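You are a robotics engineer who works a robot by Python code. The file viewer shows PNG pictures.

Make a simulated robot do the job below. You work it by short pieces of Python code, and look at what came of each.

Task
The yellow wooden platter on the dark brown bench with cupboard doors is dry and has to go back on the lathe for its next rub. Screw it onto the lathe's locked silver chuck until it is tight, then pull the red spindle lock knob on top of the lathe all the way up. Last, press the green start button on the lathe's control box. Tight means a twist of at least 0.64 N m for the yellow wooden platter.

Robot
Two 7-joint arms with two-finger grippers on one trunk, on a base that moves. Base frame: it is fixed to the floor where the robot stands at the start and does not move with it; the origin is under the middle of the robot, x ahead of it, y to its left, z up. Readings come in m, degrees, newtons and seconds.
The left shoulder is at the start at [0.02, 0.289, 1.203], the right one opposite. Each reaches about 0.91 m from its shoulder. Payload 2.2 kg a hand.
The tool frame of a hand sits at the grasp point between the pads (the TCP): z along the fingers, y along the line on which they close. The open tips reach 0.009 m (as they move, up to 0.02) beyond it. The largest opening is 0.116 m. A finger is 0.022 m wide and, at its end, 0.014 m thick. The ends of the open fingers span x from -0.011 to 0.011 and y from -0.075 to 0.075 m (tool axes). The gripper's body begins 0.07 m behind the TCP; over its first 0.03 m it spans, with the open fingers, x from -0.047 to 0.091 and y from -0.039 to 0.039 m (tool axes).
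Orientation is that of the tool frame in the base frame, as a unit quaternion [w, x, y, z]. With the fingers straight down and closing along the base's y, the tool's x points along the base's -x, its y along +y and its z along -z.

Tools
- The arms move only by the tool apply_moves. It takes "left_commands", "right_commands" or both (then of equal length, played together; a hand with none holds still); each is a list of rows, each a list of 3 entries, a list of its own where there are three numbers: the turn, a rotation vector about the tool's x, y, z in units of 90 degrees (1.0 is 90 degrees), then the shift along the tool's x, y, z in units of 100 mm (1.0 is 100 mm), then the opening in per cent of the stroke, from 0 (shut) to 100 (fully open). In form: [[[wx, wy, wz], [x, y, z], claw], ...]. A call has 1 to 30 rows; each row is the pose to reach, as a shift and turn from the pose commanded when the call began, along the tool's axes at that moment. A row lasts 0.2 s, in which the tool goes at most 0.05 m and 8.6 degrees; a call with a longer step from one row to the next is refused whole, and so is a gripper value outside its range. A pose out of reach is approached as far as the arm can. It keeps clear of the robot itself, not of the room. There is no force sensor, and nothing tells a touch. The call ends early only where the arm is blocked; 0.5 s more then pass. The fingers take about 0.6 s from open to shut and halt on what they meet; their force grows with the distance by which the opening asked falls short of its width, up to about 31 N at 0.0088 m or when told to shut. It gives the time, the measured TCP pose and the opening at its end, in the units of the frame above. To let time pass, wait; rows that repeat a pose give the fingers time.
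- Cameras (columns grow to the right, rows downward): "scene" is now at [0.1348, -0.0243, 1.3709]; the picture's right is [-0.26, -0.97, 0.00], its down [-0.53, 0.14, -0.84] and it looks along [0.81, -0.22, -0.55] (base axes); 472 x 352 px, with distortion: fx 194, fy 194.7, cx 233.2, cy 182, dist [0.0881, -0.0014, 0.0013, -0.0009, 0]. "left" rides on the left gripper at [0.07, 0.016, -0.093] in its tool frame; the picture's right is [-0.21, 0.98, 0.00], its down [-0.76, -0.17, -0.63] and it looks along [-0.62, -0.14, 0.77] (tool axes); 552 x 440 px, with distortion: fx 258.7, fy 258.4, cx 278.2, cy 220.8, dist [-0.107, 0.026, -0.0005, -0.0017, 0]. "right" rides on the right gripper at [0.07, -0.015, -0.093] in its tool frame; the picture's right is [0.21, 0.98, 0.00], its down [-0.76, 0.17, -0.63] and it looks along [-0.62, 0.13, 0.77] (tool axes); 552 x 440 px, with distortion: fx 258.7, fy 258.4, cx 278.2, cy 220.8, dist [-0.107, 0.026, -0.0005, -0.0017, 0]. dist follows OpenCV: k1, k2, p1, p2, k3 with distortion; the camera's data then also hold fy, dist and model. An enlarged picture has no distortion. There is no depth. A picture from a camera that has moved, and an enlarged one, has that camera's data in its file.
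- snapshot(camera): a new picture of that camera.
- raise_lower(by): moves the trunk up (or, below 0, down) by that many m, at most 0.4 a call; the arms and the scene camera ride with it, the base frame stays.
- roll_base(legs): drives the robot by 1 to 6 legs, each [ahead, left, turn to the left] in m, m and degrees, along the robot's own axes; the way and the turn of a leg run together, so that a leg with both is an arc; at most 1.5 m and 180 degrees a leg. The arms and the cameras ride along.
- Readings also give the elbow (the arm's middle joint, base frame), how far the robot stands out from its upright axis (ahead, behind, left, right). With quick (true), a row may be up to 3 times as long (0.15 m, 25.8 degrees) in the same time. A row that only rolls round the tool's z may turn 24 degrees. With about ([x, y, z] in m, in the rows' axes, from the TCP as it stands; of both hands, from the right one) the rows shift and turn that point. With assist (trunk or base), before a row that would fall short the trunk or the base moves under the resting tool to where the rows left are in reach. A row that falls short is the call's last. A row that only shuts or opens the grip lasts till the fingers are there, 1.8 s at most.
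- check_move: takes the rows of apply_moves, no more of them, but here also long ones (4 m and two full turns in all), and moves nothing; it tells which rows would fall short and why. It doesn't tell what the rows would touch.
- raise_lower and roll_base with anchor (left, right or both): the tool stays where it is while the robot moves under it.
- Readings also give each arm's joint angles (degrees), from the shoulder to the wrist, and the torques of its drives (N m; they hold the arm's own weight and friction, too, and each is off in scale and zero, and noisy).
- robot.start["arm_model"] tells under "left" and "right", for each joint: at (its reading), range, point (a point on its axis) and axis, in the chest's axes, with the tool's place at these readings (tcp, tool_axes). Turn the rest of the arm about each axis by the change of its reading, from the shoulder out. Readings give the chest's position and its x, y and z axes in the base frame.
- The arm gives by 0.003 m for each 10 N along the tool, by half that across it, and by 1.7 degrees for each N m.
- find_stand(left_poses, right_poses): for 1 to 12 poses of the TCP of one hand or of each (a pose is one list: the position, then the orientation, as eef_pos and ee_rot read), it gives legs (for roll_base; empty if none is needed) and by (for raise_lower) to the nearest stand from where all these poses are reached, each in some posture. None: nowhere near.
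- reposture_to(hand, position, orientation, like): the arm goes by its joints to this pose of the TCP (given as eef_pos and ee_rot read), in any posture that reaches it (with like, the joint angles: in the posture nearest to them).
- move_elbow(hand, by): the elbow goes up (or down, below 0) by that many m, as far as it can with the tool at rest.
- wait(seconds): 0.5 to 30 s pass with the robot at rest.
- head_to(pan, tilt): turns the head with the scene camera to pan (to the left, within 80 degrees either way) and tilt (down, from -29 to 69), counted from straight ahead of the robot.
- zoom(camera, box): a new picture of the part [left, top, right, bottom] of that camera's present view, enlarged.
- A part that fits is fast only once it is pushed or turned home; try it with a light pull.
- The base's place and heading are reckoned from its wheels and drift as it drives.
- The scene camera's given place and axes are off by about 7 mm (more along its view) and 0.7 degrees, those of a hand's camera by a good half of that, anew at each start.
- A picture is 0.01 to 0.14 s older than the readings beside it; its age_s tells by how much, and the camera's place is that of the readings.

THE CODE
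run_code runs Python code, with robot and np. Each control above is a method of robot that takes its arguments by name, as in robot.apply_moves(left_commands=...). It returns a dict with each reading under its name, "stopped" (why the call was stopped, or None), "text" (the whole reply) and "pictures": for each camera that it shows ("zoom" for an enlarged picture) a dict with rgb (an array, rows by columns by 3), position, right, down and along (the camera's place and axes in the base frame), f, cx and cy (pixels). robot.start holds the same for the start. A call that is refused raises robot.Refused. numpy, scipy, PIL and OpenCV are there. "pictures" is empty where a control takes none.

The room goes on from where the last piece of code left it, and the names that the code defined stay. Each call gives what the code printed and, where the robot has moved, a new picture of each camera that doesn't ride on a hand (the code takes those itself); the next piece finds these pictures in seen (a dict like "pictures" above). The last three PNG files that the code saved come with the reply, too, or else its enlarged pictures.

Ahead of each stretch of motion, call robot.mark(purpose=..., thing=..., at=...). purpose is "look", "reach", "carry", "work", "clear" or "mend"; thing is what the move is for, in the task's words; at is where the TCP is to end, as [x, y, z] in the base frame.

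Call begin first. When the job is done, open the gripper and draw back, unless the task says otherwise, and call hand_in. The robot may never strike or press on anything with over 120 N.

Request:
begin()

```text
The code runs in /workdir/runs/start0.
t: 0.0
left_eef_pos: [0.4366, 0.1838, 1.4829]
left_ee_rot: [-0.001, 0.001, 1.0, -0.001]
left_finger_gap: 0.1143
left_joint angles: [159.1, 9.1, 43.4, 55.2, -22.6, -113.3, 30.6]
left_joint torques: [19.59, 1.86, 1.67, -7.94, -0.27, -0.04, -0.01]
left_elbow: [0.1697, 0.323, 1.5342]
right_eef_pos: [0.3133, -0.0951, 1.5231]
right_ee_rot: [0.003, 0.0, 1.0, 0.004]
right_finger_gap: 0.1145
right_joint angles: [169.9, 5.7, 52.4, 61.9, -12.8, -115.1, 46.1]
right_joint torques: [9.13, 3.84, 2.24, -6.14, 0.01, -0.08, -0.12]
right_elbow: [0.1031, -0.3025, 1.5618]
trunk travel left (down, up): [-0.346, 0.144]
robot x, y, heading: [0.0028, 0.0003, 0.0]
stands out: [0.491, 0.309, 0.408, 0.383]
chest position: [0.0032, 0.0008, 1.2021]
chest axes: [[1.0, 0.0, -0.0028], [0.0, 1.0, -0.0004], [0.0028, 0.0004, 1.0]]
head pan, tilt: [-15.1, 32.9]
at 0 s; pictures: scene
```

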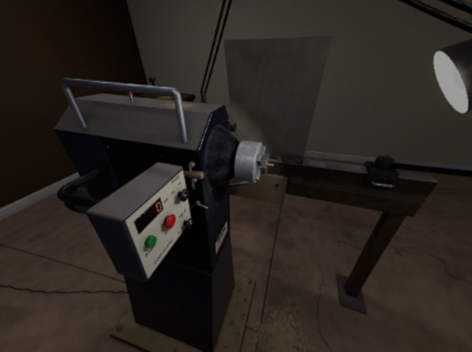

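```python
import json
print({k:(v if k not in ('pictures','text') else '...') for k,v in robot.start.items()})
p=robot.start['pictures']['scene']
print({k:v for k,v in p.items() if k!='rgb'})
z1=robot.zoom(camera='scene',box=[190,110,310,200])
z2=robot.zoom(camera='scene',box=[70,150,230,290])
z3=robot.zoom(camera='scene',box=[50,60,210,170])
print({k:v for k,v in z1['pictures']['zoom'].items() if k!='rgb'}, z1['pictures']['zoom']['rgb'].shape)
```

```text
{'stopped': None, 'text': '...', 't': 0.0, 'left_eef_pos': [0.4366, 0.1838, 1.4829], 'left_ee_rot': [-0.001, 0.001, 1.0, -0.001], 'left_finger_gap': 0.1143, 'left_joint angles': [159.1, 9.1, 43.4, 55.2, -22.6, -113.3, 30.6], 'left_joint torques': [19.59, 1.86, 1.67, -7.94, -0.27, -0.04, -0.01], 'left_elbow': [0.1697, 0.323, 1.5342], 'right_eef_pos': [0.3133, -0.0951, 1.5231], 'right_ee_rot': [0.003, 0.0, 1.0, 0.004], 'right_finger_gap': 0.1145, 'right_joint angles': [169.9, 5.7, 52.4, 61.9, -12.8, -115.1, 46.1], 'right_joint torques': [9.13, 3.84, 2.24, -6.14, 0.01, -0.08, -0.12], 'right_elbow': [0.1031, -0.3025, 1.5618], 'trunk travel left (down, up)': [-0.346, 0.144], 'robot x, y, heading': [0.0028, 0.0003, 0.0], 'stands out': [0.491, 0.309, 0.408, 0.383], 'chest position': [0.0032, 0.0008, 1.2021], 'chest axes': [[1.0, 0.0, -0.0028], [0.0, 1.0, -0.0004], [0.0028, 0.0004, 1.0]], 'head pan, tilt': [-15.1, 32.9], 'pictures': '...', 'arm_model': {'left': {'at': [159.11, 9.1, 43.4, 55.24, -22.63, -113.27, 30.57], 'range': [[-66.0, 170.0], [-23.0, 147.0], [-147.0, 147.0], [2.0, 144.0], [-164.0, 164.0], [-115.0, 115.0], [-172.0, 172.0]], 'point': [[0.0166, 0.2151, 0.0012], [0.0166, 0.2881, 0.0012], [0.0548, 0.3053, 0.1021], [0.1663, 0.3243, 0.3325], [0.2473, 0.2902, 0.4019], [0.4276, 0.1834, 0.4929], [0.4279, 0.1835, 0.4379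]], 'axis': [[0.0, -1.0, -0.0004], [-0.9353, -0.0001, 0.354], [-0.3495, -0.1578, -0.9236], [0.6019, 0.7176, -0.3504], [-0.7891, 0.4673, -0.3986], [-0.5085, -0.861, -0.0027], [-0.0047, -0.0004, 1.0]], 'slides': [False, False, False, False, False, False, False], 'tcp': [0.4286, 0.1835, 0.2853], 'tool_axes': [[-1.0, 0.0, -0.0047], [0.0, 1.0, 0.0004], [0.0047, 0.0004, -1.0]]}, 'right': {'at': [169.93, 5.66, 52.39, 61.91, -12.84, -115.12, 46.1], 'range': [[-66.0, 170.0], [-23.0, 147.0], [-147.0, 147.0], [2.0, 144.0], [-164.0, 164.0], [-115.0, 115.0], [-172.0, 172.0]], 'point': [[0.0166, -0.2161, 0.001], [0.0166, -0.2891, 0.001], [0.0353, -0.2999, 0.108], [0.0982, -0.3005, 0.3569], [0.1608, -0.2451, 0.4314], [0.3031, -0.0968, 0.5312], [0.3038, -0.0964, 0.4762]], 'axis': [[0.0, -1.0, -0.0004], [0.9851, 0.0001, -0.172], [0.1712, -0.0991, 0.9802], [-0.77, 0.6072, 0.1959], [0.6228, 0.6489, 0.4371], [0.72, -0.6939, 0.0041], [0.0126, 0.0071, -0.9999]], 'slides': [False, False, False, False, False, False, False], 'tcp': [0.3057, -0.0953, 0.3236], 'tool_axes': [[-0.9999, 0.0007, -0.0126], [0.0006, 1.0, 0.0071], [0.0126, 0.0071, -0.9999]]}}}
{'position': array([ 0.1348, -0.0243,  1.3709]), 'right': array([-0.2598, -0.9657,  0.0011]), 'down': array([-0.5274,  0.1409, -0.8379]), 'along': array([ 0.8089, -0.2182, -0.5459]), 'f': 194.0, 'cx': 233.2, 'cy': 182.0, 'fy': 194.7, 'dist': array([ 0.0881, -0.0014,  0.0013, -0.0009,  0.    ]), 'model': 'radial', 'age_s': 0.047}
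{'position': array([ 0.1348, -0.0243,  1.3709]), 'right': array([-0.2598, -0.9657,  0.0011]), 'down': array([-0.5274,  0.1409, -0.8379]), 'along': array([ 0.8089, -0.2182, -0.5459]), 'f': 765.6, 'cx': 171.1, 'cy': 280.1, 'age_s': 0.047} (351, 472, 3)
at 0 s; pictures: 002_zoom.png, 003_zoom.png, 004_zoom.png
```

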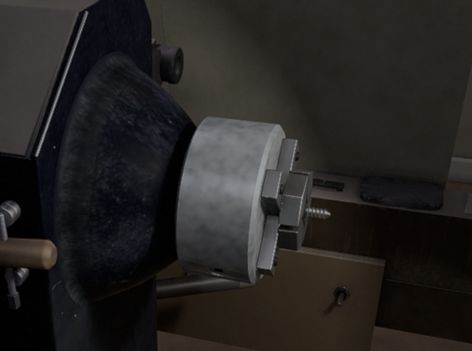

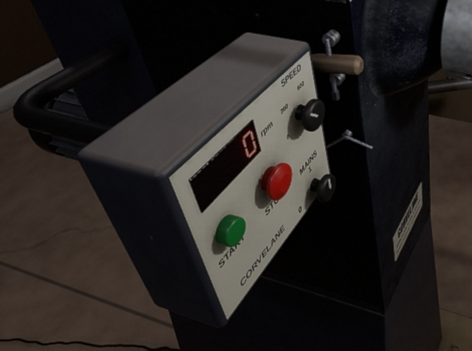

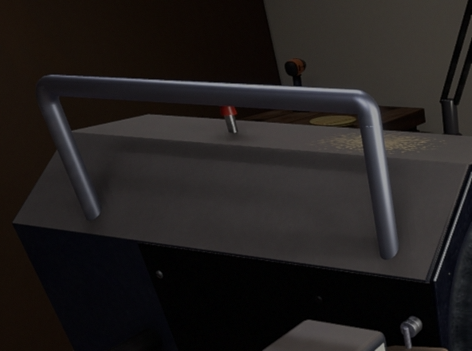

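```python
import cv2, os
from PIL import Image
from scipy.spatial.transform import Rotation as Rot
def save(pic,name,gamma=0.6,scale=2):
    a=pic['rgb'] if isinstance(pic,dict) else pic
    a=(255*(a/255.0)**gamma).astype(np.uint8)
    im=Image.fromarray(a)
    if scale!=1: im=im.resize((int(im.width*scale),int(im.height*scale)),Image.LANCZOS)
    im.save(name)
def ray(pic,u,v):
    f=pic['f']; fy=pic.get('fy',f)
    if 'dist' in pic and pic['dist'] is not None:
        K=np.array([[f,0,pic['cx']],[0,fy,pic['cy']],[0,0,1.]])
        xy=cv2.undistortPointsIter(np.array([[[u,v]]],float),K,np.array(pic['dist'],float),None,None,(3,100,1e-9))[0,0]
    else:
        xy=np.array([(u-pic['cx'])/f,(v-pic['cy'])/fy])
    d=xy[0]*np.array(pic['right'])+xy[1]*np.array(pic['down'])+np.array(pic['along'])
    return np.array(pic['position']),d/np.linalg.norm(d)
def proj(pic,P):
    P=np.atleast_2d(np.array(P,float))-np.array(pic['position'])
    c=np.stack([P@pic['right'],P@pic['down'],P@pic['along']],1)
    f=pic['f']; fy=pic.get('fy',f)
    K=np.array([[f,0,pic['cx']],[0,fy,pic['cy']],[0,0,1.]])
    d=np.array(pic['dist'],float) if 'dist' in pic else np.zeros(5)
    uv,_=cv2.projectPoints(c,np.zeros(3),np.zeros(3),K,d)
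    return uv[:,0,:]
def hitz(pic,u,v,z):
    o,d=ray(pic,u,v); return o+d*(z-o[2])/d[2]
def tri(rays):
    A=np.zeros((3,3));b=np.zeros(3)
    for o,d in rays:
        M=np.eye(3)-np.outer(d,d);A+=M;b+=M@o
    P=np.linalg.solve(A,b)
    return P,[float(np.linalg.norm(np.cross(P-o,d))) for o,d in rays]
np.set_printoptions(precision=4,suppress=True)
PICS={}
PICS['s0']=robot.start['pictures']['scene']
PICS['z0_chuck']=z1['pictures']['zoom'];PICS['z0_box']=z2['pictures']['zoom'];PICS['z0_top']=z3['pictures']['zoom']
save(PICS['s0'],'a.png')
z=robot.zoom(camera='scene',box=[120,60,220,135]);PICS['z0_bench']=z['pictures']['zoom']
save(PICS['z0_bench'],'b.png')
```

```text
at 0 s; pictures: a.png, b.png
```

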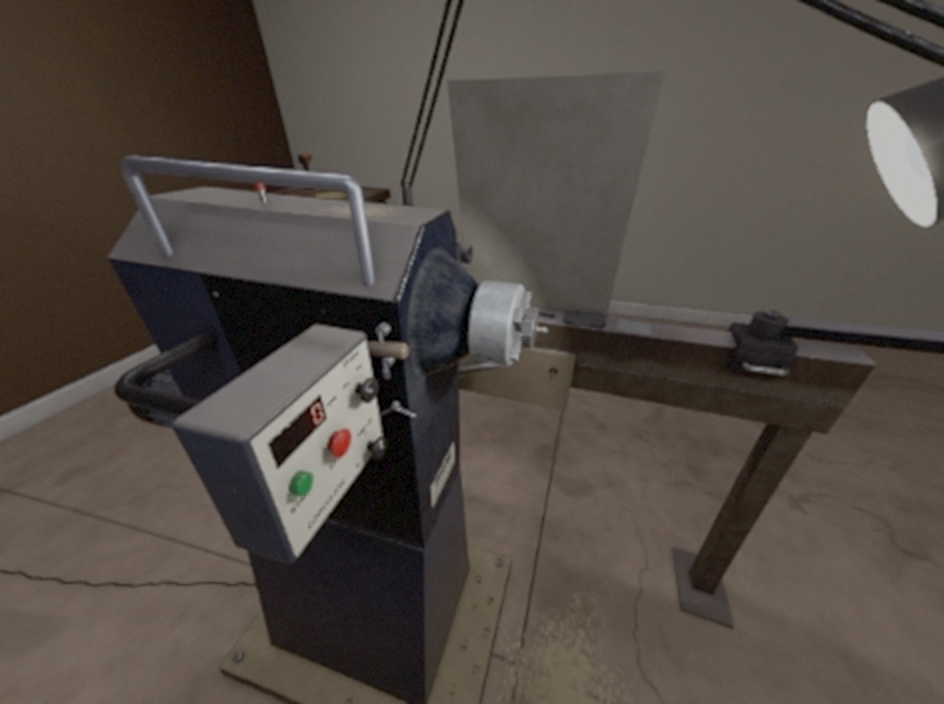

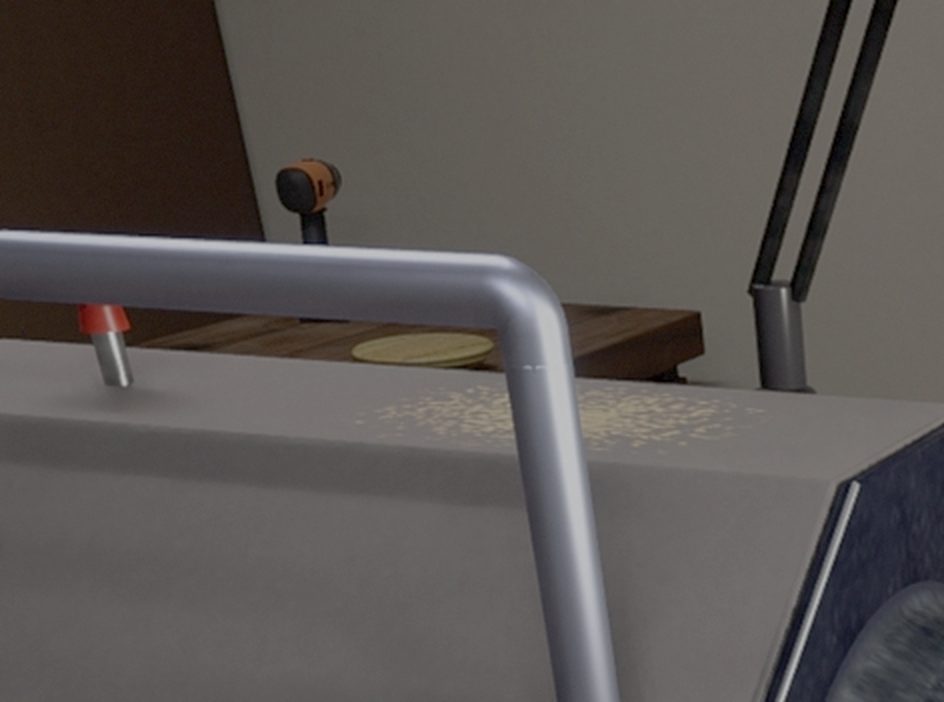

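```python
robot.mark(purpose="look",thing="dark brown bench with cupboard doors",at=[0.3133,-0.0951,1.5231])
r=robot.head_to(pan=55,tilt=28)
print(r['text'])
PICS['s_left']=robot.snapshot(camera='scene')['pictures']['scene']
save(PICS['s_left'],'a.png')
r=robot.head_to(pan=-65,tilt=28)
PICS['s_right']=robot.snapshot(camera='scene')['pictures']['scene']
save(PICS['s_right'],'b.png')
```

```text
t: 1.8
left_eef_pos: [0.4367, 0.1839, 1.4832]
left_ee_rot: [-0.001, 0.001, 1.0, -0.002]
left_finger_gap: 0.1143
left_joint angles: [159.1, 9.1, 43.4, 55.1, -22.6, -113.4, 30.5]
left_joint torques: [19.56, 1.81, 1.71, -7.79, -0.28, -0.04, -0.01]
left_elbow: [0.1697, 0.323, 1.5342]
right_eef_pos: [0.3136, -0.095, 1.5229]
right_ee_rot: [0.003, 0.001, 1.0, 0.003]
right_finger_gap: 0.1145
right_joint angles: [169.9, 5.6, 52.4, 61.9, -12.8, -115.2, 46.1]
right_joint torques: [9.04, 3.86, 2.34, -6.22, 0.01, -0.09, -0.13]
right_elbow: [0.1031, -0.3025, 1.5618]
trunk travel left (down, up): [-0.346, 0.144]
robot x, y, heading: [0.0028, 0.0003, 0.0]
stands out: [0.491, 0.309, 0.408, 0.383]
chest position: [0.0031, 0.0009, 1.2021]
chest axes: [[1.0, 0.0, -0.0028], [0.0, 1.0, -0.0005], [0.0028, 0.0005, 1.0]]
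head pan, tilt: [55.0, 28.0]
at 4 s; pictures: scene, a.png, b.png
```

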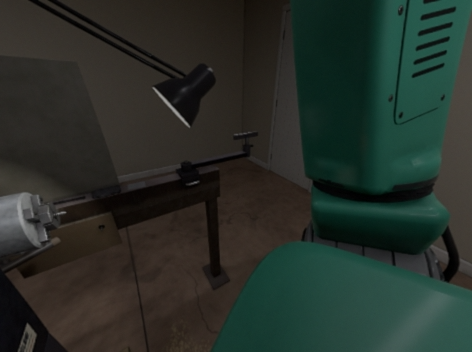

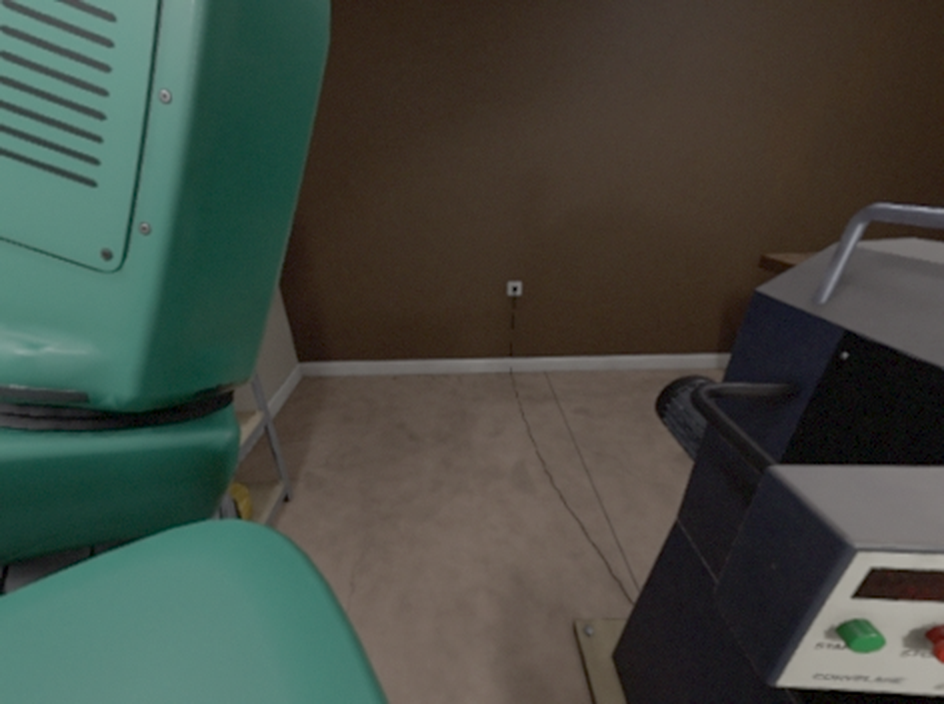

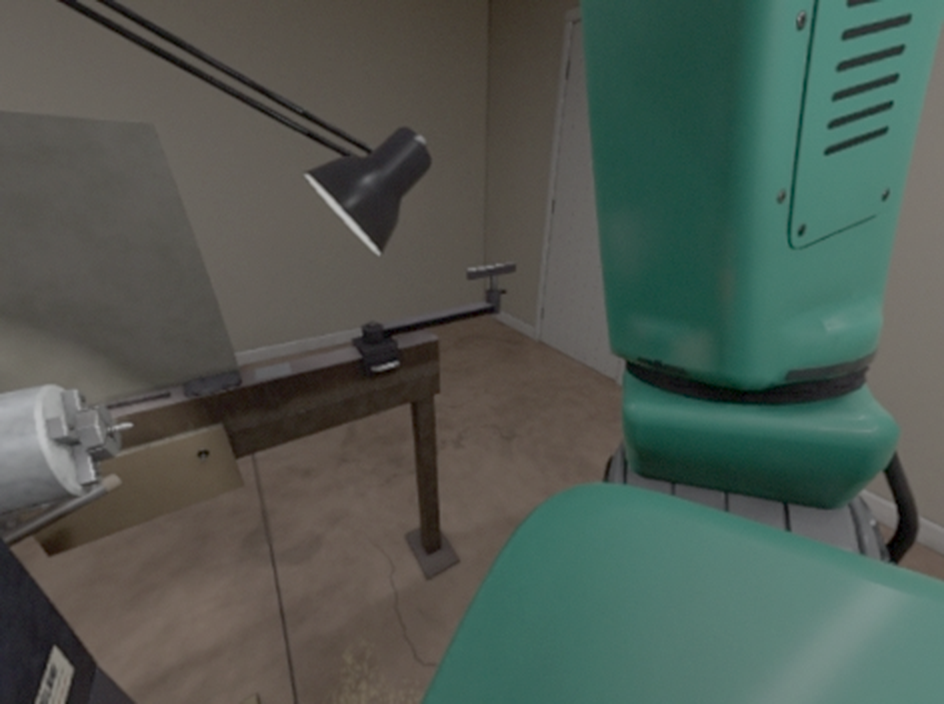

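```python
PICS['l0']=robot.snapshot(camera='left')['pictures']['left']
PICS['r0']=robot.snapshot(camera='right')['pictures']['right']
save(PICS['l0'],'a.png',scale=1.7);save(PICS['r0'],'b.png',scale=1.7)
def fl(k,pts,s=2,z=0):
    for n,(u,v) in pts.items(): print(k,n,hitz(PICS[k],u/s,v/s,z))
fl('s0',dict(plateFL=(222,668),plateBR=(511,560),leg=(700,590),wallL=(0,440),wallL2=(160,362),wallB=(610,315),wallB2=(940,350),pedFR=(428,700),pedBR=(468,570),pedFL=(272,642)))
fl('s_left',dict(corner=(302,376),wall=(725,366),wallb=(272,415),shelf=(288,498),plate=(575,620),cable0=(512,372),cable1=(630,600)))
fl('s_right',dict(corner=(497,316),door=(540,340),wall=(940,550),leg=(432,552),wallb=(240,362)))
```

```text
s0 plateFL [ 0.8237  0.5078 -0.    ]
s0 plateBR [ 0.8798 -0.3931  0.    ]
s0 leg [ 0.6404 -0.9682  0.    ]
s0 wallL [2.1083 1.6641 0.    ]
s0 wallL2 [2.6816 1.2565 0.    ]
s0 wallB [ 2.5572 -1.8546  0.    ]
s0 wallB2 [ 1.5671 -3.4552  0.    ]
s0 pedFR [ 0.5866 -0.0401  0.    ]
s0 pedBR [ 0.8855 -0.234   0.    ]
s0 pedFL [0.8479 0.3857 0.    ]
s_left corner [ 0.5312  2.7162 -0.    ]
s_left wall [3.0827 1.0963 0.    ]
s_left wallb [0.2646 2.3378 0.    ]
s_left shelf [0.1867 1.6135 0.    ]
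s_left plate [0.8422 0.5178 0.    ]
s_left cable0 [1.7764 1.903  0.    ]
s_left cable1 [1.0502 0.456  0.    ]
s_right corner [ 1.3225 -3.4575  0.    ]
s_right door [ 0.7895 -3.0881  0.    ]
s_right wall [-1.0671 -1.8553  0.    ]
s_right leg [ 0.6357 -0.9611  0.    ]
s_right wallb [ 2.6964 -1.7449  0.    ]
at 4 s; pictures: a.png, b.png
```

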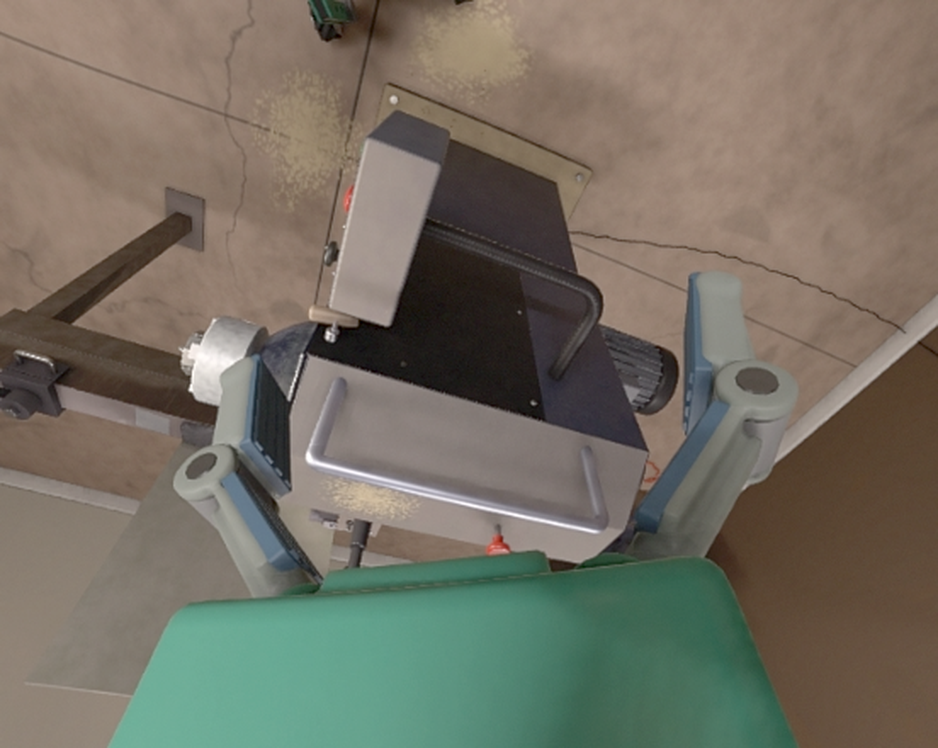

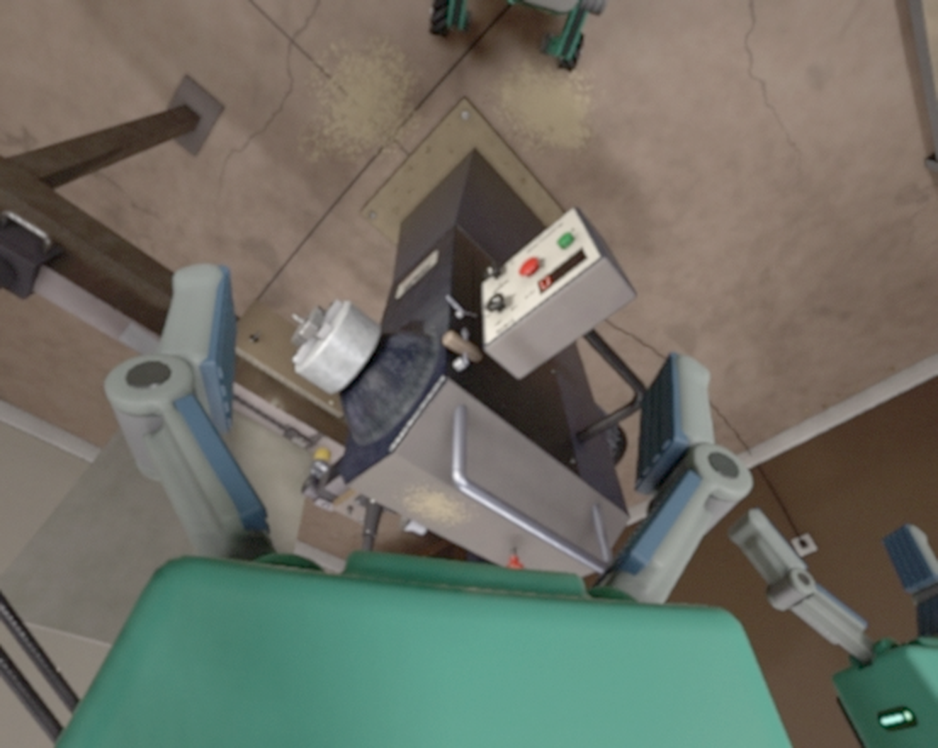

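```python
PICS['r0_chuck']=robot.zoom(camera='right',box=[150,155,260,243])['pictures']['zoom']
PICS['l0_chuck']=robot.zoom(camera='left',box=[85,170,195,258])['pictures']['zoom']
PICS['s1_chuck']=robot.zoom(camera='scene',box=[0,175,100,250])['pictures']['zoom']
save(PICS['r0_chuck'],'a.png',scale=1.7,gamma=0.8);save(PICS['l0_chuck'],'b.png',scale=1.7,gamma=0.8);save(PICS['s1_chuck'],'c.png',gamma=0.8)
```

```text
at 4 s; pictures: a.png, b.png, c.png
```

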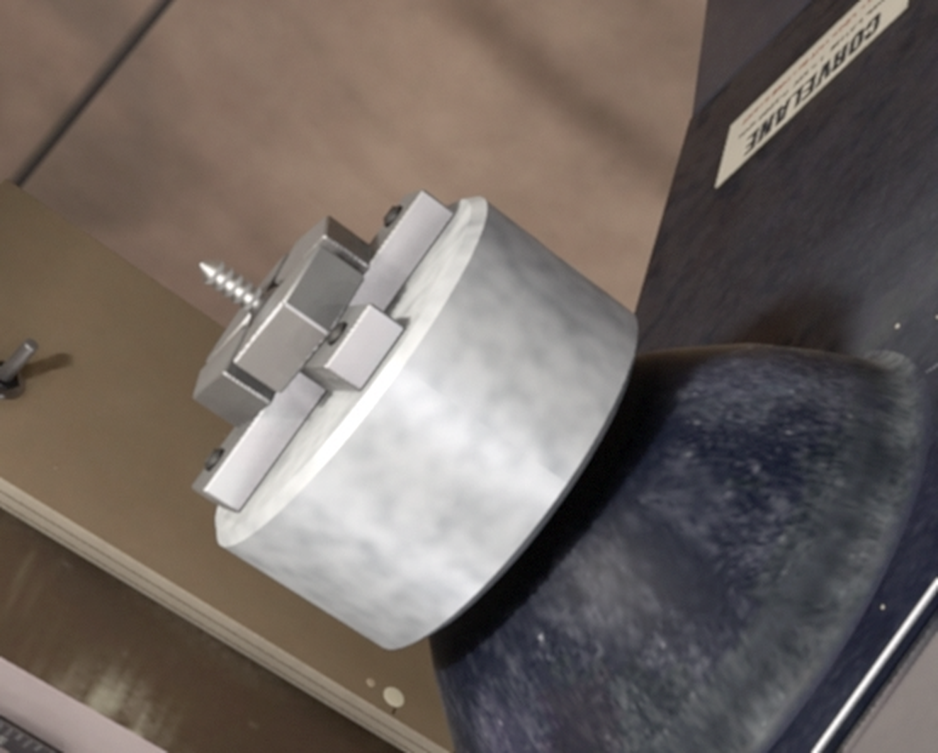

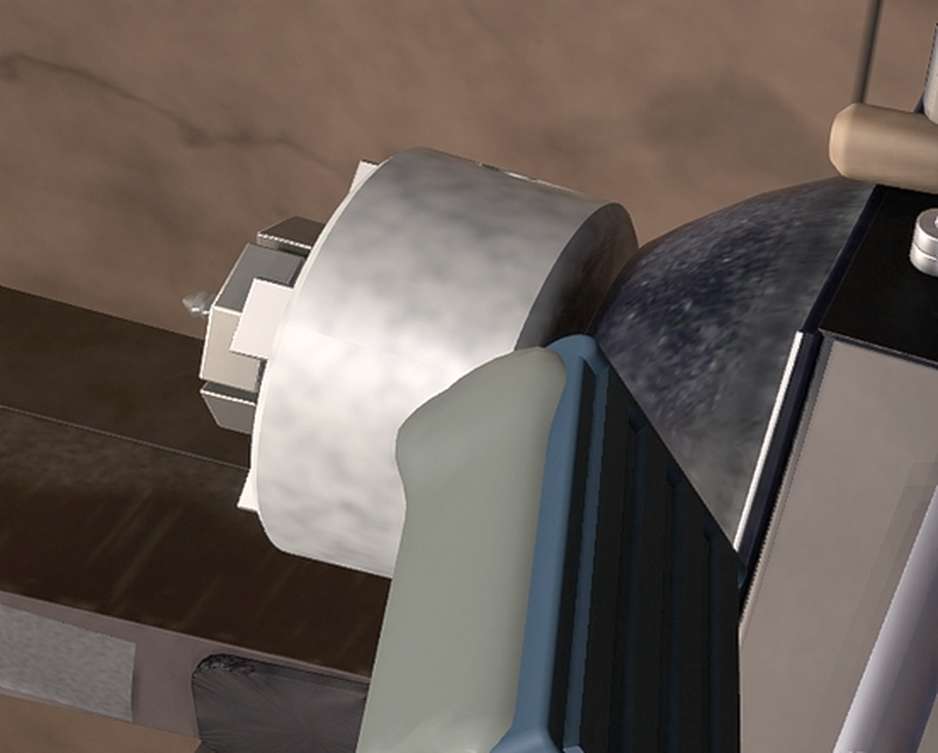

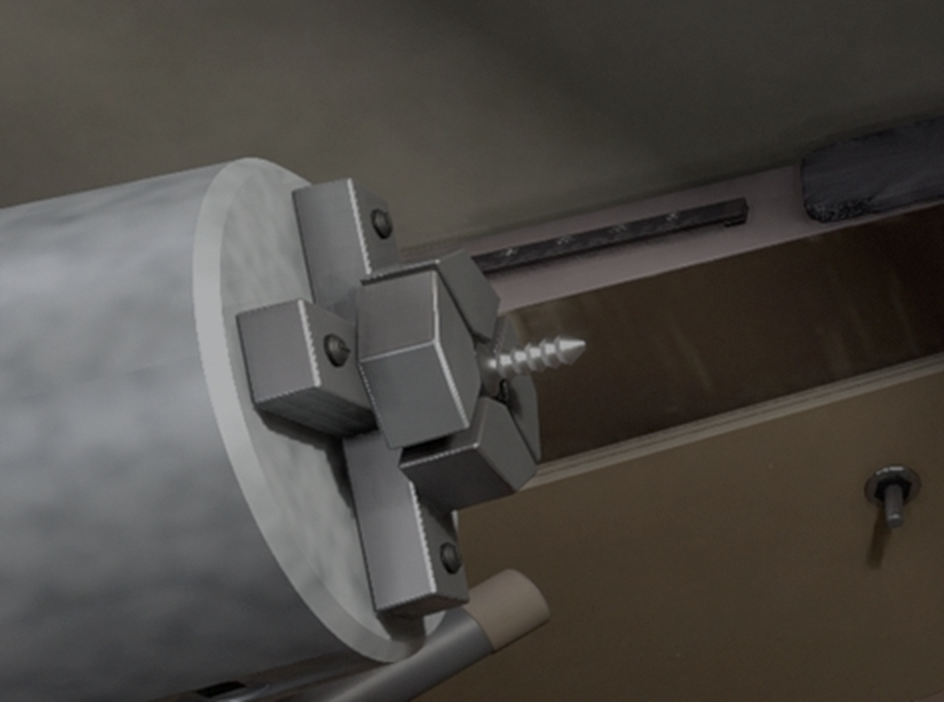

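```python
def T(*obs):
    return tri([ray(PICS[k],u/s,v/s) for k,u,v,s in obs])
print('tip',T(('r0_chuck',200,264,1.7),('l0_chuck',182,300,1.7),('s1_chuck',585,344,2),('z0_chuck',331,215,1)))
print('tip',T(('r0_chuck',200,264,1.7),('l0_chuck',182,300,1.7)))
print('screw base',T(('r0_chuck',258,301,1.7),('s1_chuck',488,368,2)))
print('knob base',T(('r0',514,549,1.7),('l0',497,525,1.7),('z0_bench',120,385,2)))
print('knob red',T(('r0',515,562,1.7),('l0',498,545,1.7),('z0_bench',103,312,2)))
print('start',T(('r0',566,240,1.7),('z0_box',233,231,1),('s_left',868,637,2)))
print('handleL',T(('r0',606,566,1.7),('l0',598,524,1.7),('s0',131,163,2)))
print('handleR',T(('r0',460,482,1.7),('l0',313,457,1.7),('s0',352,185,2)))
print('boxcorner',T(('r0',577,208,1.7),('s0',296,560,2),('s_left',778,686,2)))
print('boxcorner top back',T(('r0',635,293,1.7),('s0',174,425,2),('s_left',770,466,2)))
for k in ['r0','l0','s0','s_left','s_right']: print(k,PICS[k]['position'])
print(hitz(PICS['z0_bench'],422/2,349/2,0.9),hitz(PICS['z0_bench'],422/2,349/2,0.8),hitz(PICS['s_left'],761/2,257/2,0.9),hitz(PICS['z0_bench'],700/2,312/2,0.9))
```

```text
tip (array([ 0.6164, -0.2864,  1.0843]), [0.0033943198129923334, 0.0016873738009244388, 0.00366175809616312, 0.001737563170039364])
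tip (array([ 0.6172, -0.29  ,  1.0832]), [0.0006879170842006389, 0.0006879170842008583])
screw base (array([ 0.6298, -0.2714,  1.0809]), [0.003664246279784875, 0.0036642462797847612])
knob base (array([0.9221, 0.1153, 1.2291]), [0.003315391081100392, 0.0021022250838306756, 0.004227192210897102])
knob red (array([0.9271, 0.1155, 1.2538]), [0.0014989999014380412, 0.003789652525086398, 0.004579005442486523])
start (array([0.4406, 0.0635, 1.0542]), [0.00083429794954897, 0.003582292422268851, 0.0033769727046898575])
handleL (array([0.8532, 0.2476, 1.2877]), [0.004838250667387134, 0.00021308947965039202, 0.004711466338640116])
handleR (array([ 0.6652, -0.0297,  1.2918]), [0.004660998984347361, 0.003173550461403993, 0.0038608633336154182])
boxcorner (array([0.418 , 0.0858, 0.9715]), [0.001950411010740278, 0.0042538801774803835, 0.0029588214124576153])
boxcorner top back (array([0.4577, 0.1485, 1.1376]), [0.003160183086411417, 0.002700978312672822, 0.004081935965519682])
r0 [ 0.2423 -0.1102  1.6153]
l0 [0.3653 0.2007 1.578 ]
s0 [ 0.1348 -0.0243  1.3709]
s_left [0.0986 0.0813 1.3793]
s_right [ 0.0838 -0.0886  1.3793]
[2.8722 0.1034 0.9   ] [3.4535 0.1305 0.8   ] [2.4181 0.8906 0.9   ] [ 3.0566 -0.2748  0.9   ]
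at 4 s; pictures: none, as the robot has not moved
```

```python
th=np.radians(-32.4);U=np.array([np.cos(th),np.sin(th),0]);V=np.array([-np.sin(th),np.cos(th),0]);Z=np.array([0,0,1.])
def room(P): P=np.array(P);return np.array([P@U,P@V,P[2]])
def unroom(u,v,z): return u*U+v*V+z*Z
print('wheel',hitz(PICS['r0'],570/1.7,68/1.7,0.05),hitz(PICS['r0'],438/1.7,33/1.7,0.05),hitz(PICS['r0'],603/1.7,5/1.7,0.1))
print('plate corner',room(hitz(PICS['r0'],466/1.7,96/1.7,0.0)))
print('shelf',room(hitz(PICS['r0'],930/1.7,165/1.7,0.0)),room(hitz(PICS['r0'],897/1.7,0/1.7,0.0)))
P,e=T(('l0',678,375,1.7),('s_left',660,400,2));print('motor',room(P),e)
P,e=T(('l0',598,295,1.7),('s_left',700,392,2),('r0',645,400,1.7));print('pipe bend',room(P),e)
P,e=T(('l0',647,450,1.7),('s_left',757,292,2),('r0',628,515,1.7));print('head corner',room(P),e)
robot.mark(purpose="look",thing="dark brown bench with cupboard doors",at=[0.3133,-0.0951,1.5231])
r=robot.head_to(pan=40,tilt=28)
PICS['s2']=robot.snapshot(camera='scene')['pictures']['scene']
PICS['s2_cable']=robot.zoom(camera='scene',box=[190,220,310,310])['pictures']['zoom']
save(PICS['s2'],'a.png');save(PICS['s2_cable'],'b.png')
```

```text
wheel [0.264 0.203 0.05 ] [ 0.2637 -0.2026  0.05  ] [0.0944 0.233  0.1   ]
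plate corner [0.3986 0.1485 0.    ]
shelf [-0.7054  1.4856  0.    ] [-0.7222  0.8657  0.    ]
motor [0.6753 1.104  0.7136] [0.001881325248945021, 0.0018813252489450671]
pipe bend [0.4158 0.6206 1.0554] [0.004862341806182069, 0.0017630372017880798, 0.003618285326049638]
head corner [0.5725 0.772  1.1543] [0.002615418680475844, 0.003785825344429668, 0.004584171124620906]
at 6 s; pictures: scene, a.png, b.png
```

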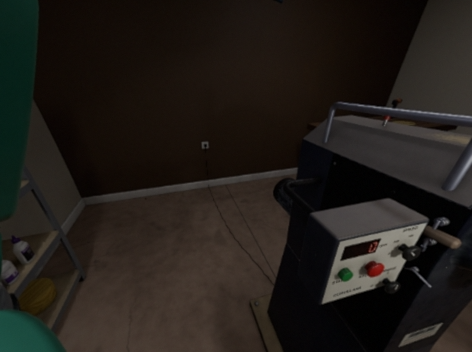

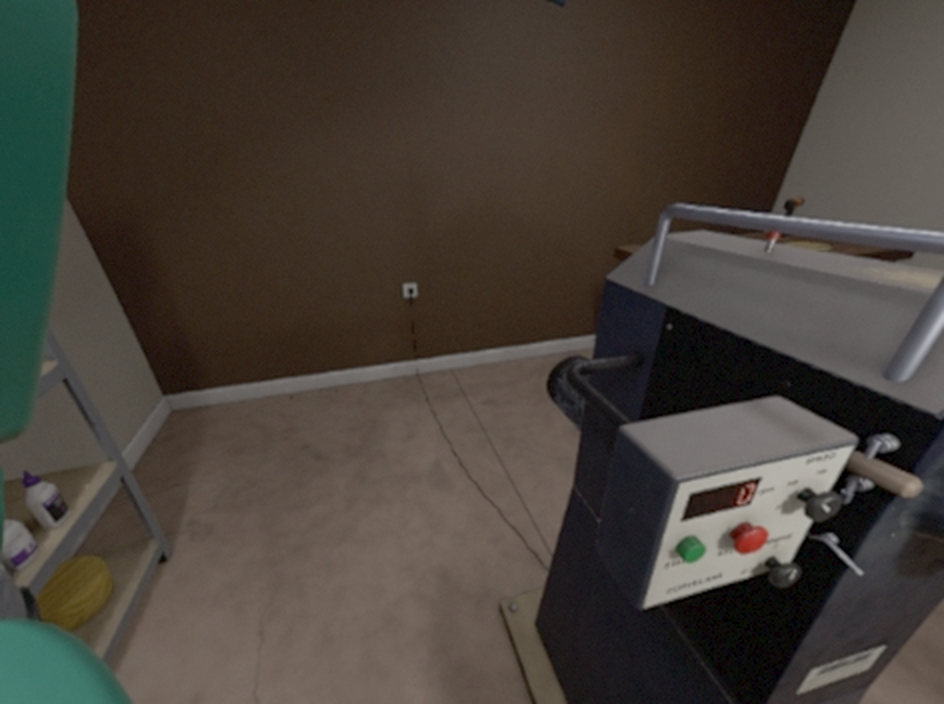

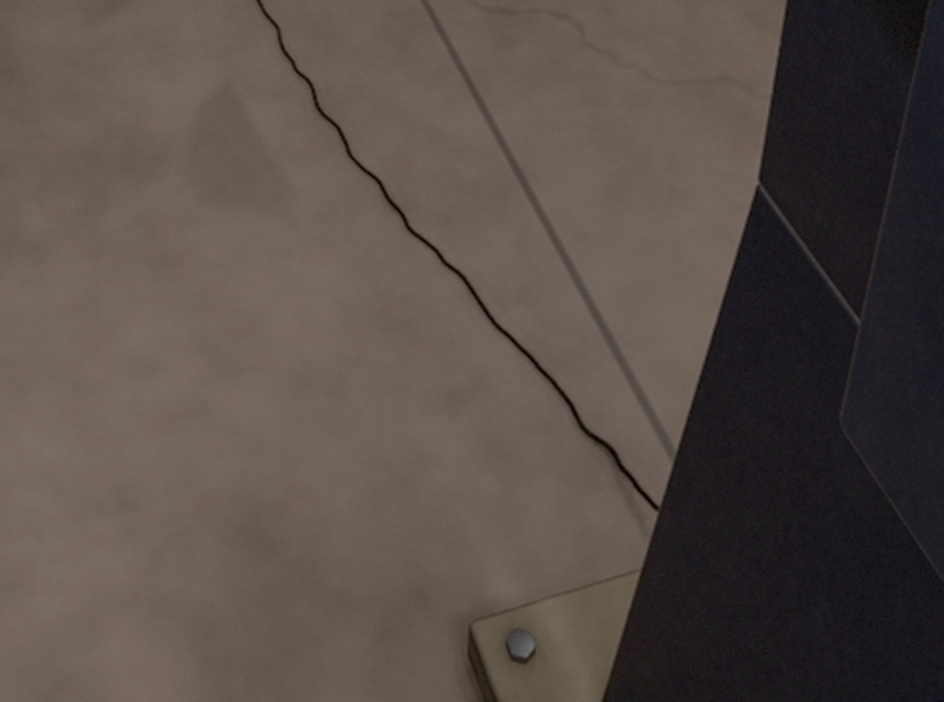

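```python
STATE={}
def upd(r):
    STATE.update({k:v for k,v in r.items() if k not in('pictures','text')});return r
def leg_to(p0,p1):
    # p=(x,y,heading deg) in base frame -> constant twist leg
    h=np.radians(p0[2]);d=np.array(p1[:2])-np.array(p0[:2])
    dl=np.array([[np.cos(h),np.sin(h)],[-np.sin(h),np.cos(h)]])@d
    t=np.radians(p1[2]-p0[2])
    if abs(t)>1e-6:
        M=np.array([[np.sin(t),-(1-np.cos(t))],[1-np.cos(t),np.sin(t)]])/t
        dl=np.linalg.solve(M,dl)
    return [float(dl[0]),float(dl[1]),float(p1[2]-p0[2])]
def rp(u,v,h): P=unroom(u,v,0);return (P[0],P[1],h-32.4)
way=[(0.0028,0.0003,0),rp(-0.18,0.40,0),rp(-0.18,1.45,0),rp(0.25,1.75,0)]
legs=[leg_to(a,b) for a,b in zip(way,way[1:])];print(legs,way)
robot.mark(purpose="reach",thing="yellow wooden platter",at=[2.87,0.10,0.95])
robot.head_to(pan=0,tilt=25)
r=upd(robot.roll_base(legs=legs));print(r['text'])
PICS['s3']=robot.snapshot(camera='scene')['pictures']['scene'];save(PICS['s3'],'a.png')
```

```text
[[-0.06472043855862825, 0.43909373920551265, -32.4], [3.923550166136608e-17, 1.05, 0.0], [0.43000000000000005, 0.30000000000000004, 0.0]] [(0.0028, 0.0003, 0), (np.float64(0.06235169140123595), np.float64(0.43417999329702545), -32.4), (np.float64(0.6249698261291825), np.float64(1.3207243150741412), -32.4), (np.float64(1.148778872588748), np.float64(1.3436171708837772), -32.4)]
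t: 18.9
left_eef_pos: [1.6149, 1.256, 1.4842]
left_ee_rot: [-0.001, 0.291, 0.957, -0.001]
left_finger_gap: 0.1143
left_joint angles: [159.1, 9.1, 43.4, 55.1, -22.6, -113.4, 30.5]
left_joint torques: [20.12, 1.85, 1.84, -7.77, -0.23, 0.0, 0.02]
left_elbow: [1.4716, 1.5178, 1.5348]
right_eef_pos: [1.3583, 1.0917, 1.5228]
right_ee_rot: [0.004, 0.291, 0.957, 0.002]
right_finger_gap: 0.1145
right_joint angles: [169.9, 5.6, 52.4, 61.9, -12.8, -115.2, 46.1]
right_joint torques: [9.41, 4.35, 2.27, -5.95, -0.06, -0.02, -0.15]
right_elbow: [1.0684, 1.0366, 1.5593]
trunk travel left (down, up): [-0.346, 0.144]
robot x, y, heading: [1.1487, 1.3421, -33.7]
stands out: [0.491, 0.302, 0.409, 0.383]
chest position: [1.1527, 1.343, 1.2014]
chest axes: [[0.8313, -0.5557, -0.0025], [0.5557, 0.8314, -0.0006], [0.0025, -0.0009, 1.0]]
head pan, tilt: [0.0, 25.0]
at 19 s; pictures: scene, a.png
```

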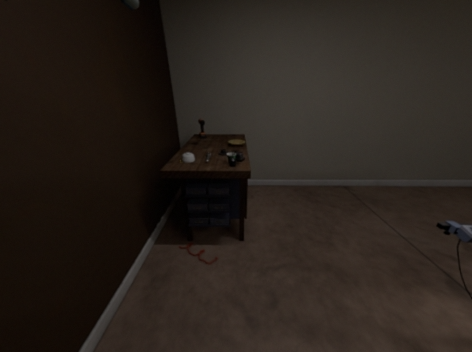

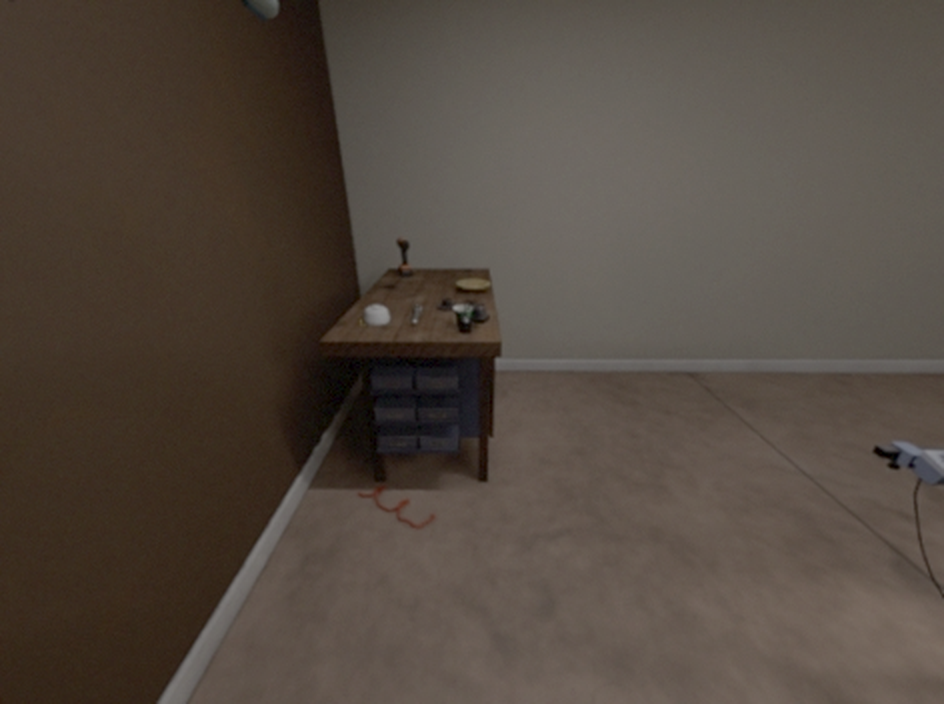

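```python
PICS['s3_bench']=robot.zoom(camera='scene',box=[155,110,265,192])['pictures']['zoom']
PICS['s3_pl']=robot.zoom(camera='scene',box=[210,122,266,164])['pictures']['zoom']
save(PICS['s3_bench'],'a.png');save(PICS['s3_pl'],'b.png')
for n,(u,v) in dict(legR=(483,480),legL=(380,480),wallfar=(500,370),wallfar2=(940,374),wallL=(200,690),wallL2=(362,390)).items(): print(n,room(hitz(PICS['s3'],u/2,v/2,0)))
P,e=T(('s3',473,285,2),('z0_bench',422,349,2));print('platter',P,room(P),e)
P,e=T(('s3',490,269,2),('z0_bench',700,312,2));print('far corner',P,room(P),e)
P,e=T(('s3',321,342,2),('s_left',761,257,2));print('near corner',P,room(P),e)
robot.mark(purpose="look",thing="dark brown bench with cupboard doors",at=[1.3583, 1.0917, 1.5228])
robot.head_to(pan=-42,tilt=28)
PICS['s4']=robot.snapshot(camera='scene')['pictures']['scene'];save(PICS['s4'],'c.png')
```

```text
legR [1.9482 1.6266 0.    ]
legL [1.9639 2.1514 0.    ]
wallfar [3.2185 1.4095 0.    ]
wallfar2 [ 3.1037 -1.7651  0.    ]
wallL [1.1243 2.509  0.    ]
wallL2 [2.9109 2.4518 0.    ]
platter [2.9416 0.1067 0.8877] [2.4266 1.6663 0.8877] [0.0004000770077082213, 0.0004000770077081375]
far corner [ 3.3319 -0.2985  0.8569] [2.9731 1.5333 0.8569] [0.0012414857271744485, 0.0012414857271739199]
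near corner [2.652  0.9718 0.8528] [1.7185 2.2415 0.8528] [0.0011021699145684594, 0.0011021699145687747]
at 20 s; pictures: scene, a.png, b.png, c.png
```

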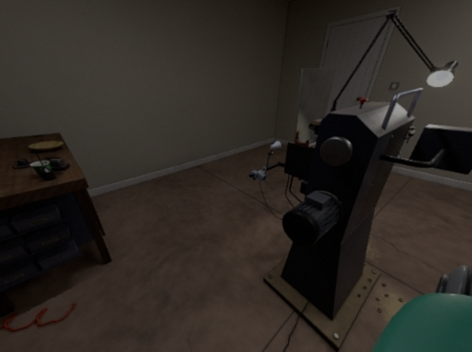

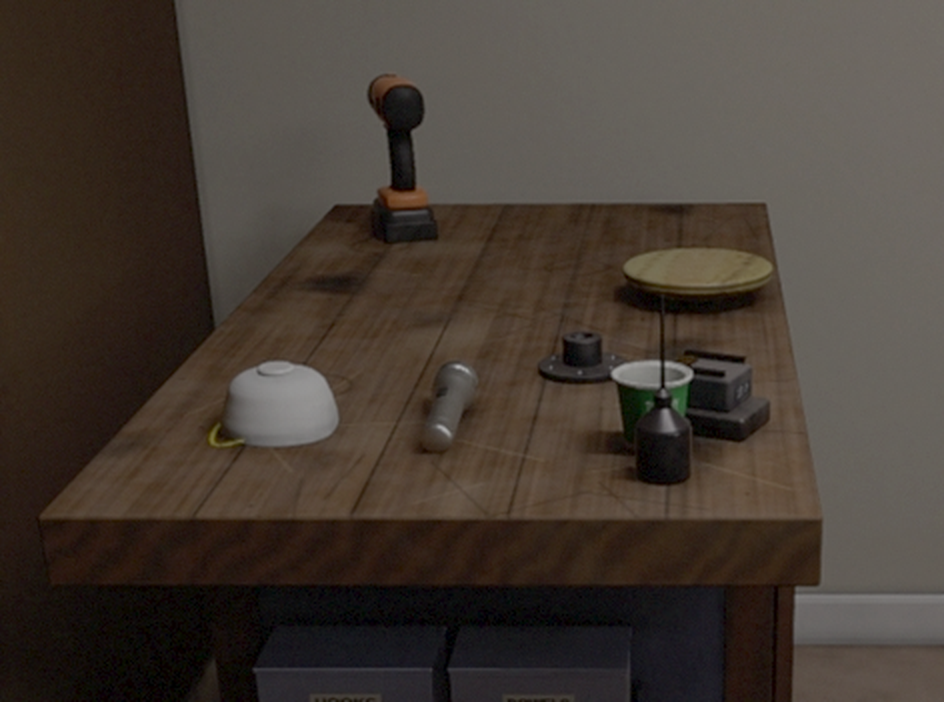

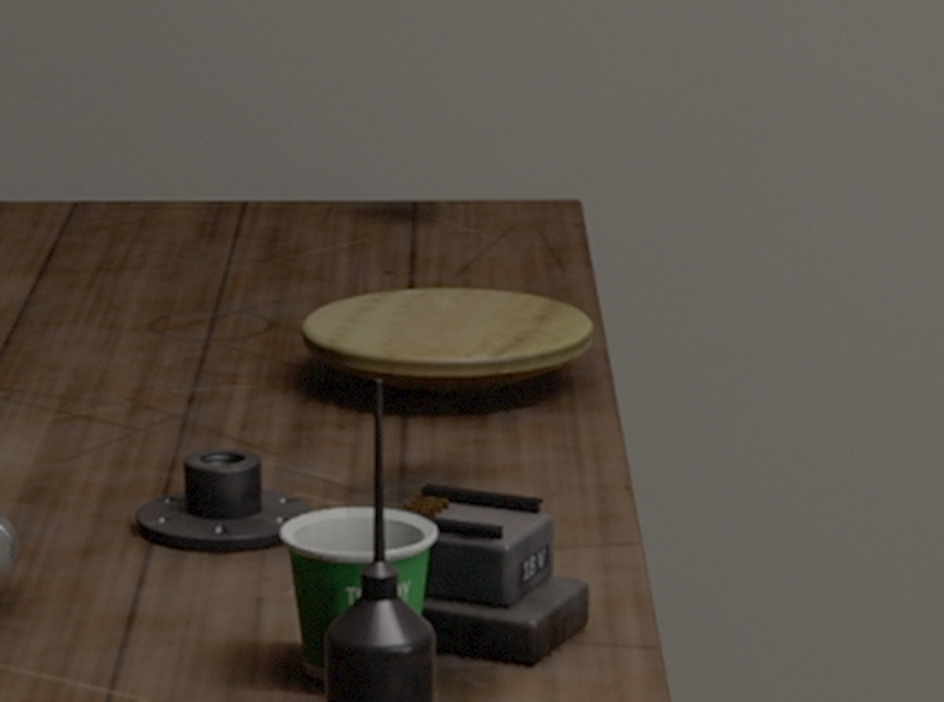

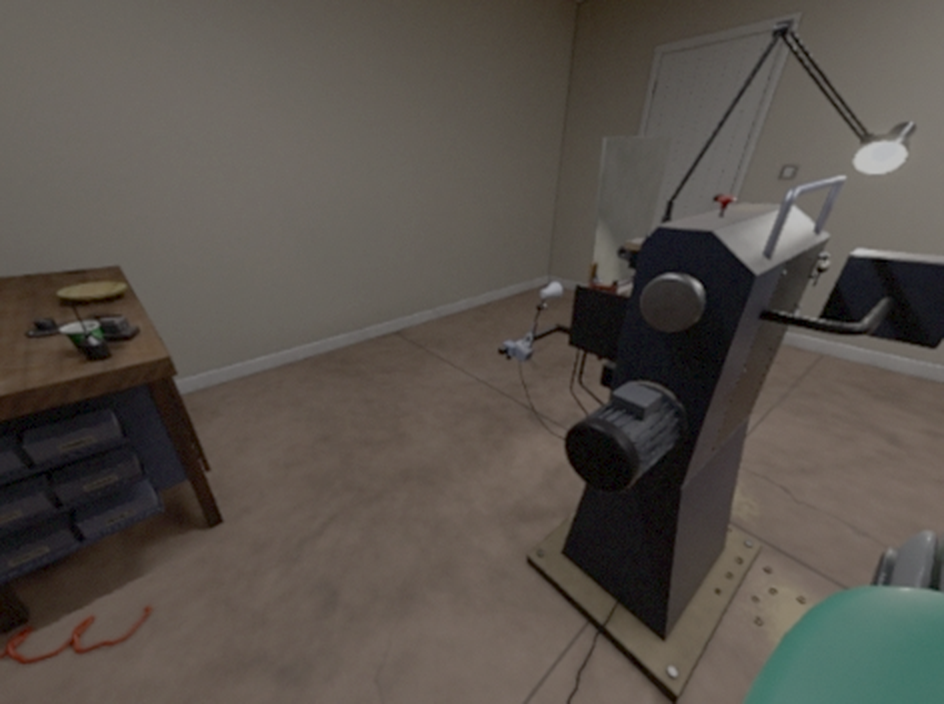

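```python
PICS['l3']=robot.snapshot(camera='left')['pictures']['left']
PICS['r3']=robot.snapshot(camera='right')['pictures']['right']
PICS['s4_g']=robot.zoom(camera='scene',box=[235,60,395,200])['pictures']['zoom']
save(PICS['l3'],'a.png',scale=1.7);save(PICS['r3'],'b.png',scale=1.7);save(PICS['s4_g'],'c.png')
```

```text
at 20 s; pictures: a.png, b.png, c.png
```

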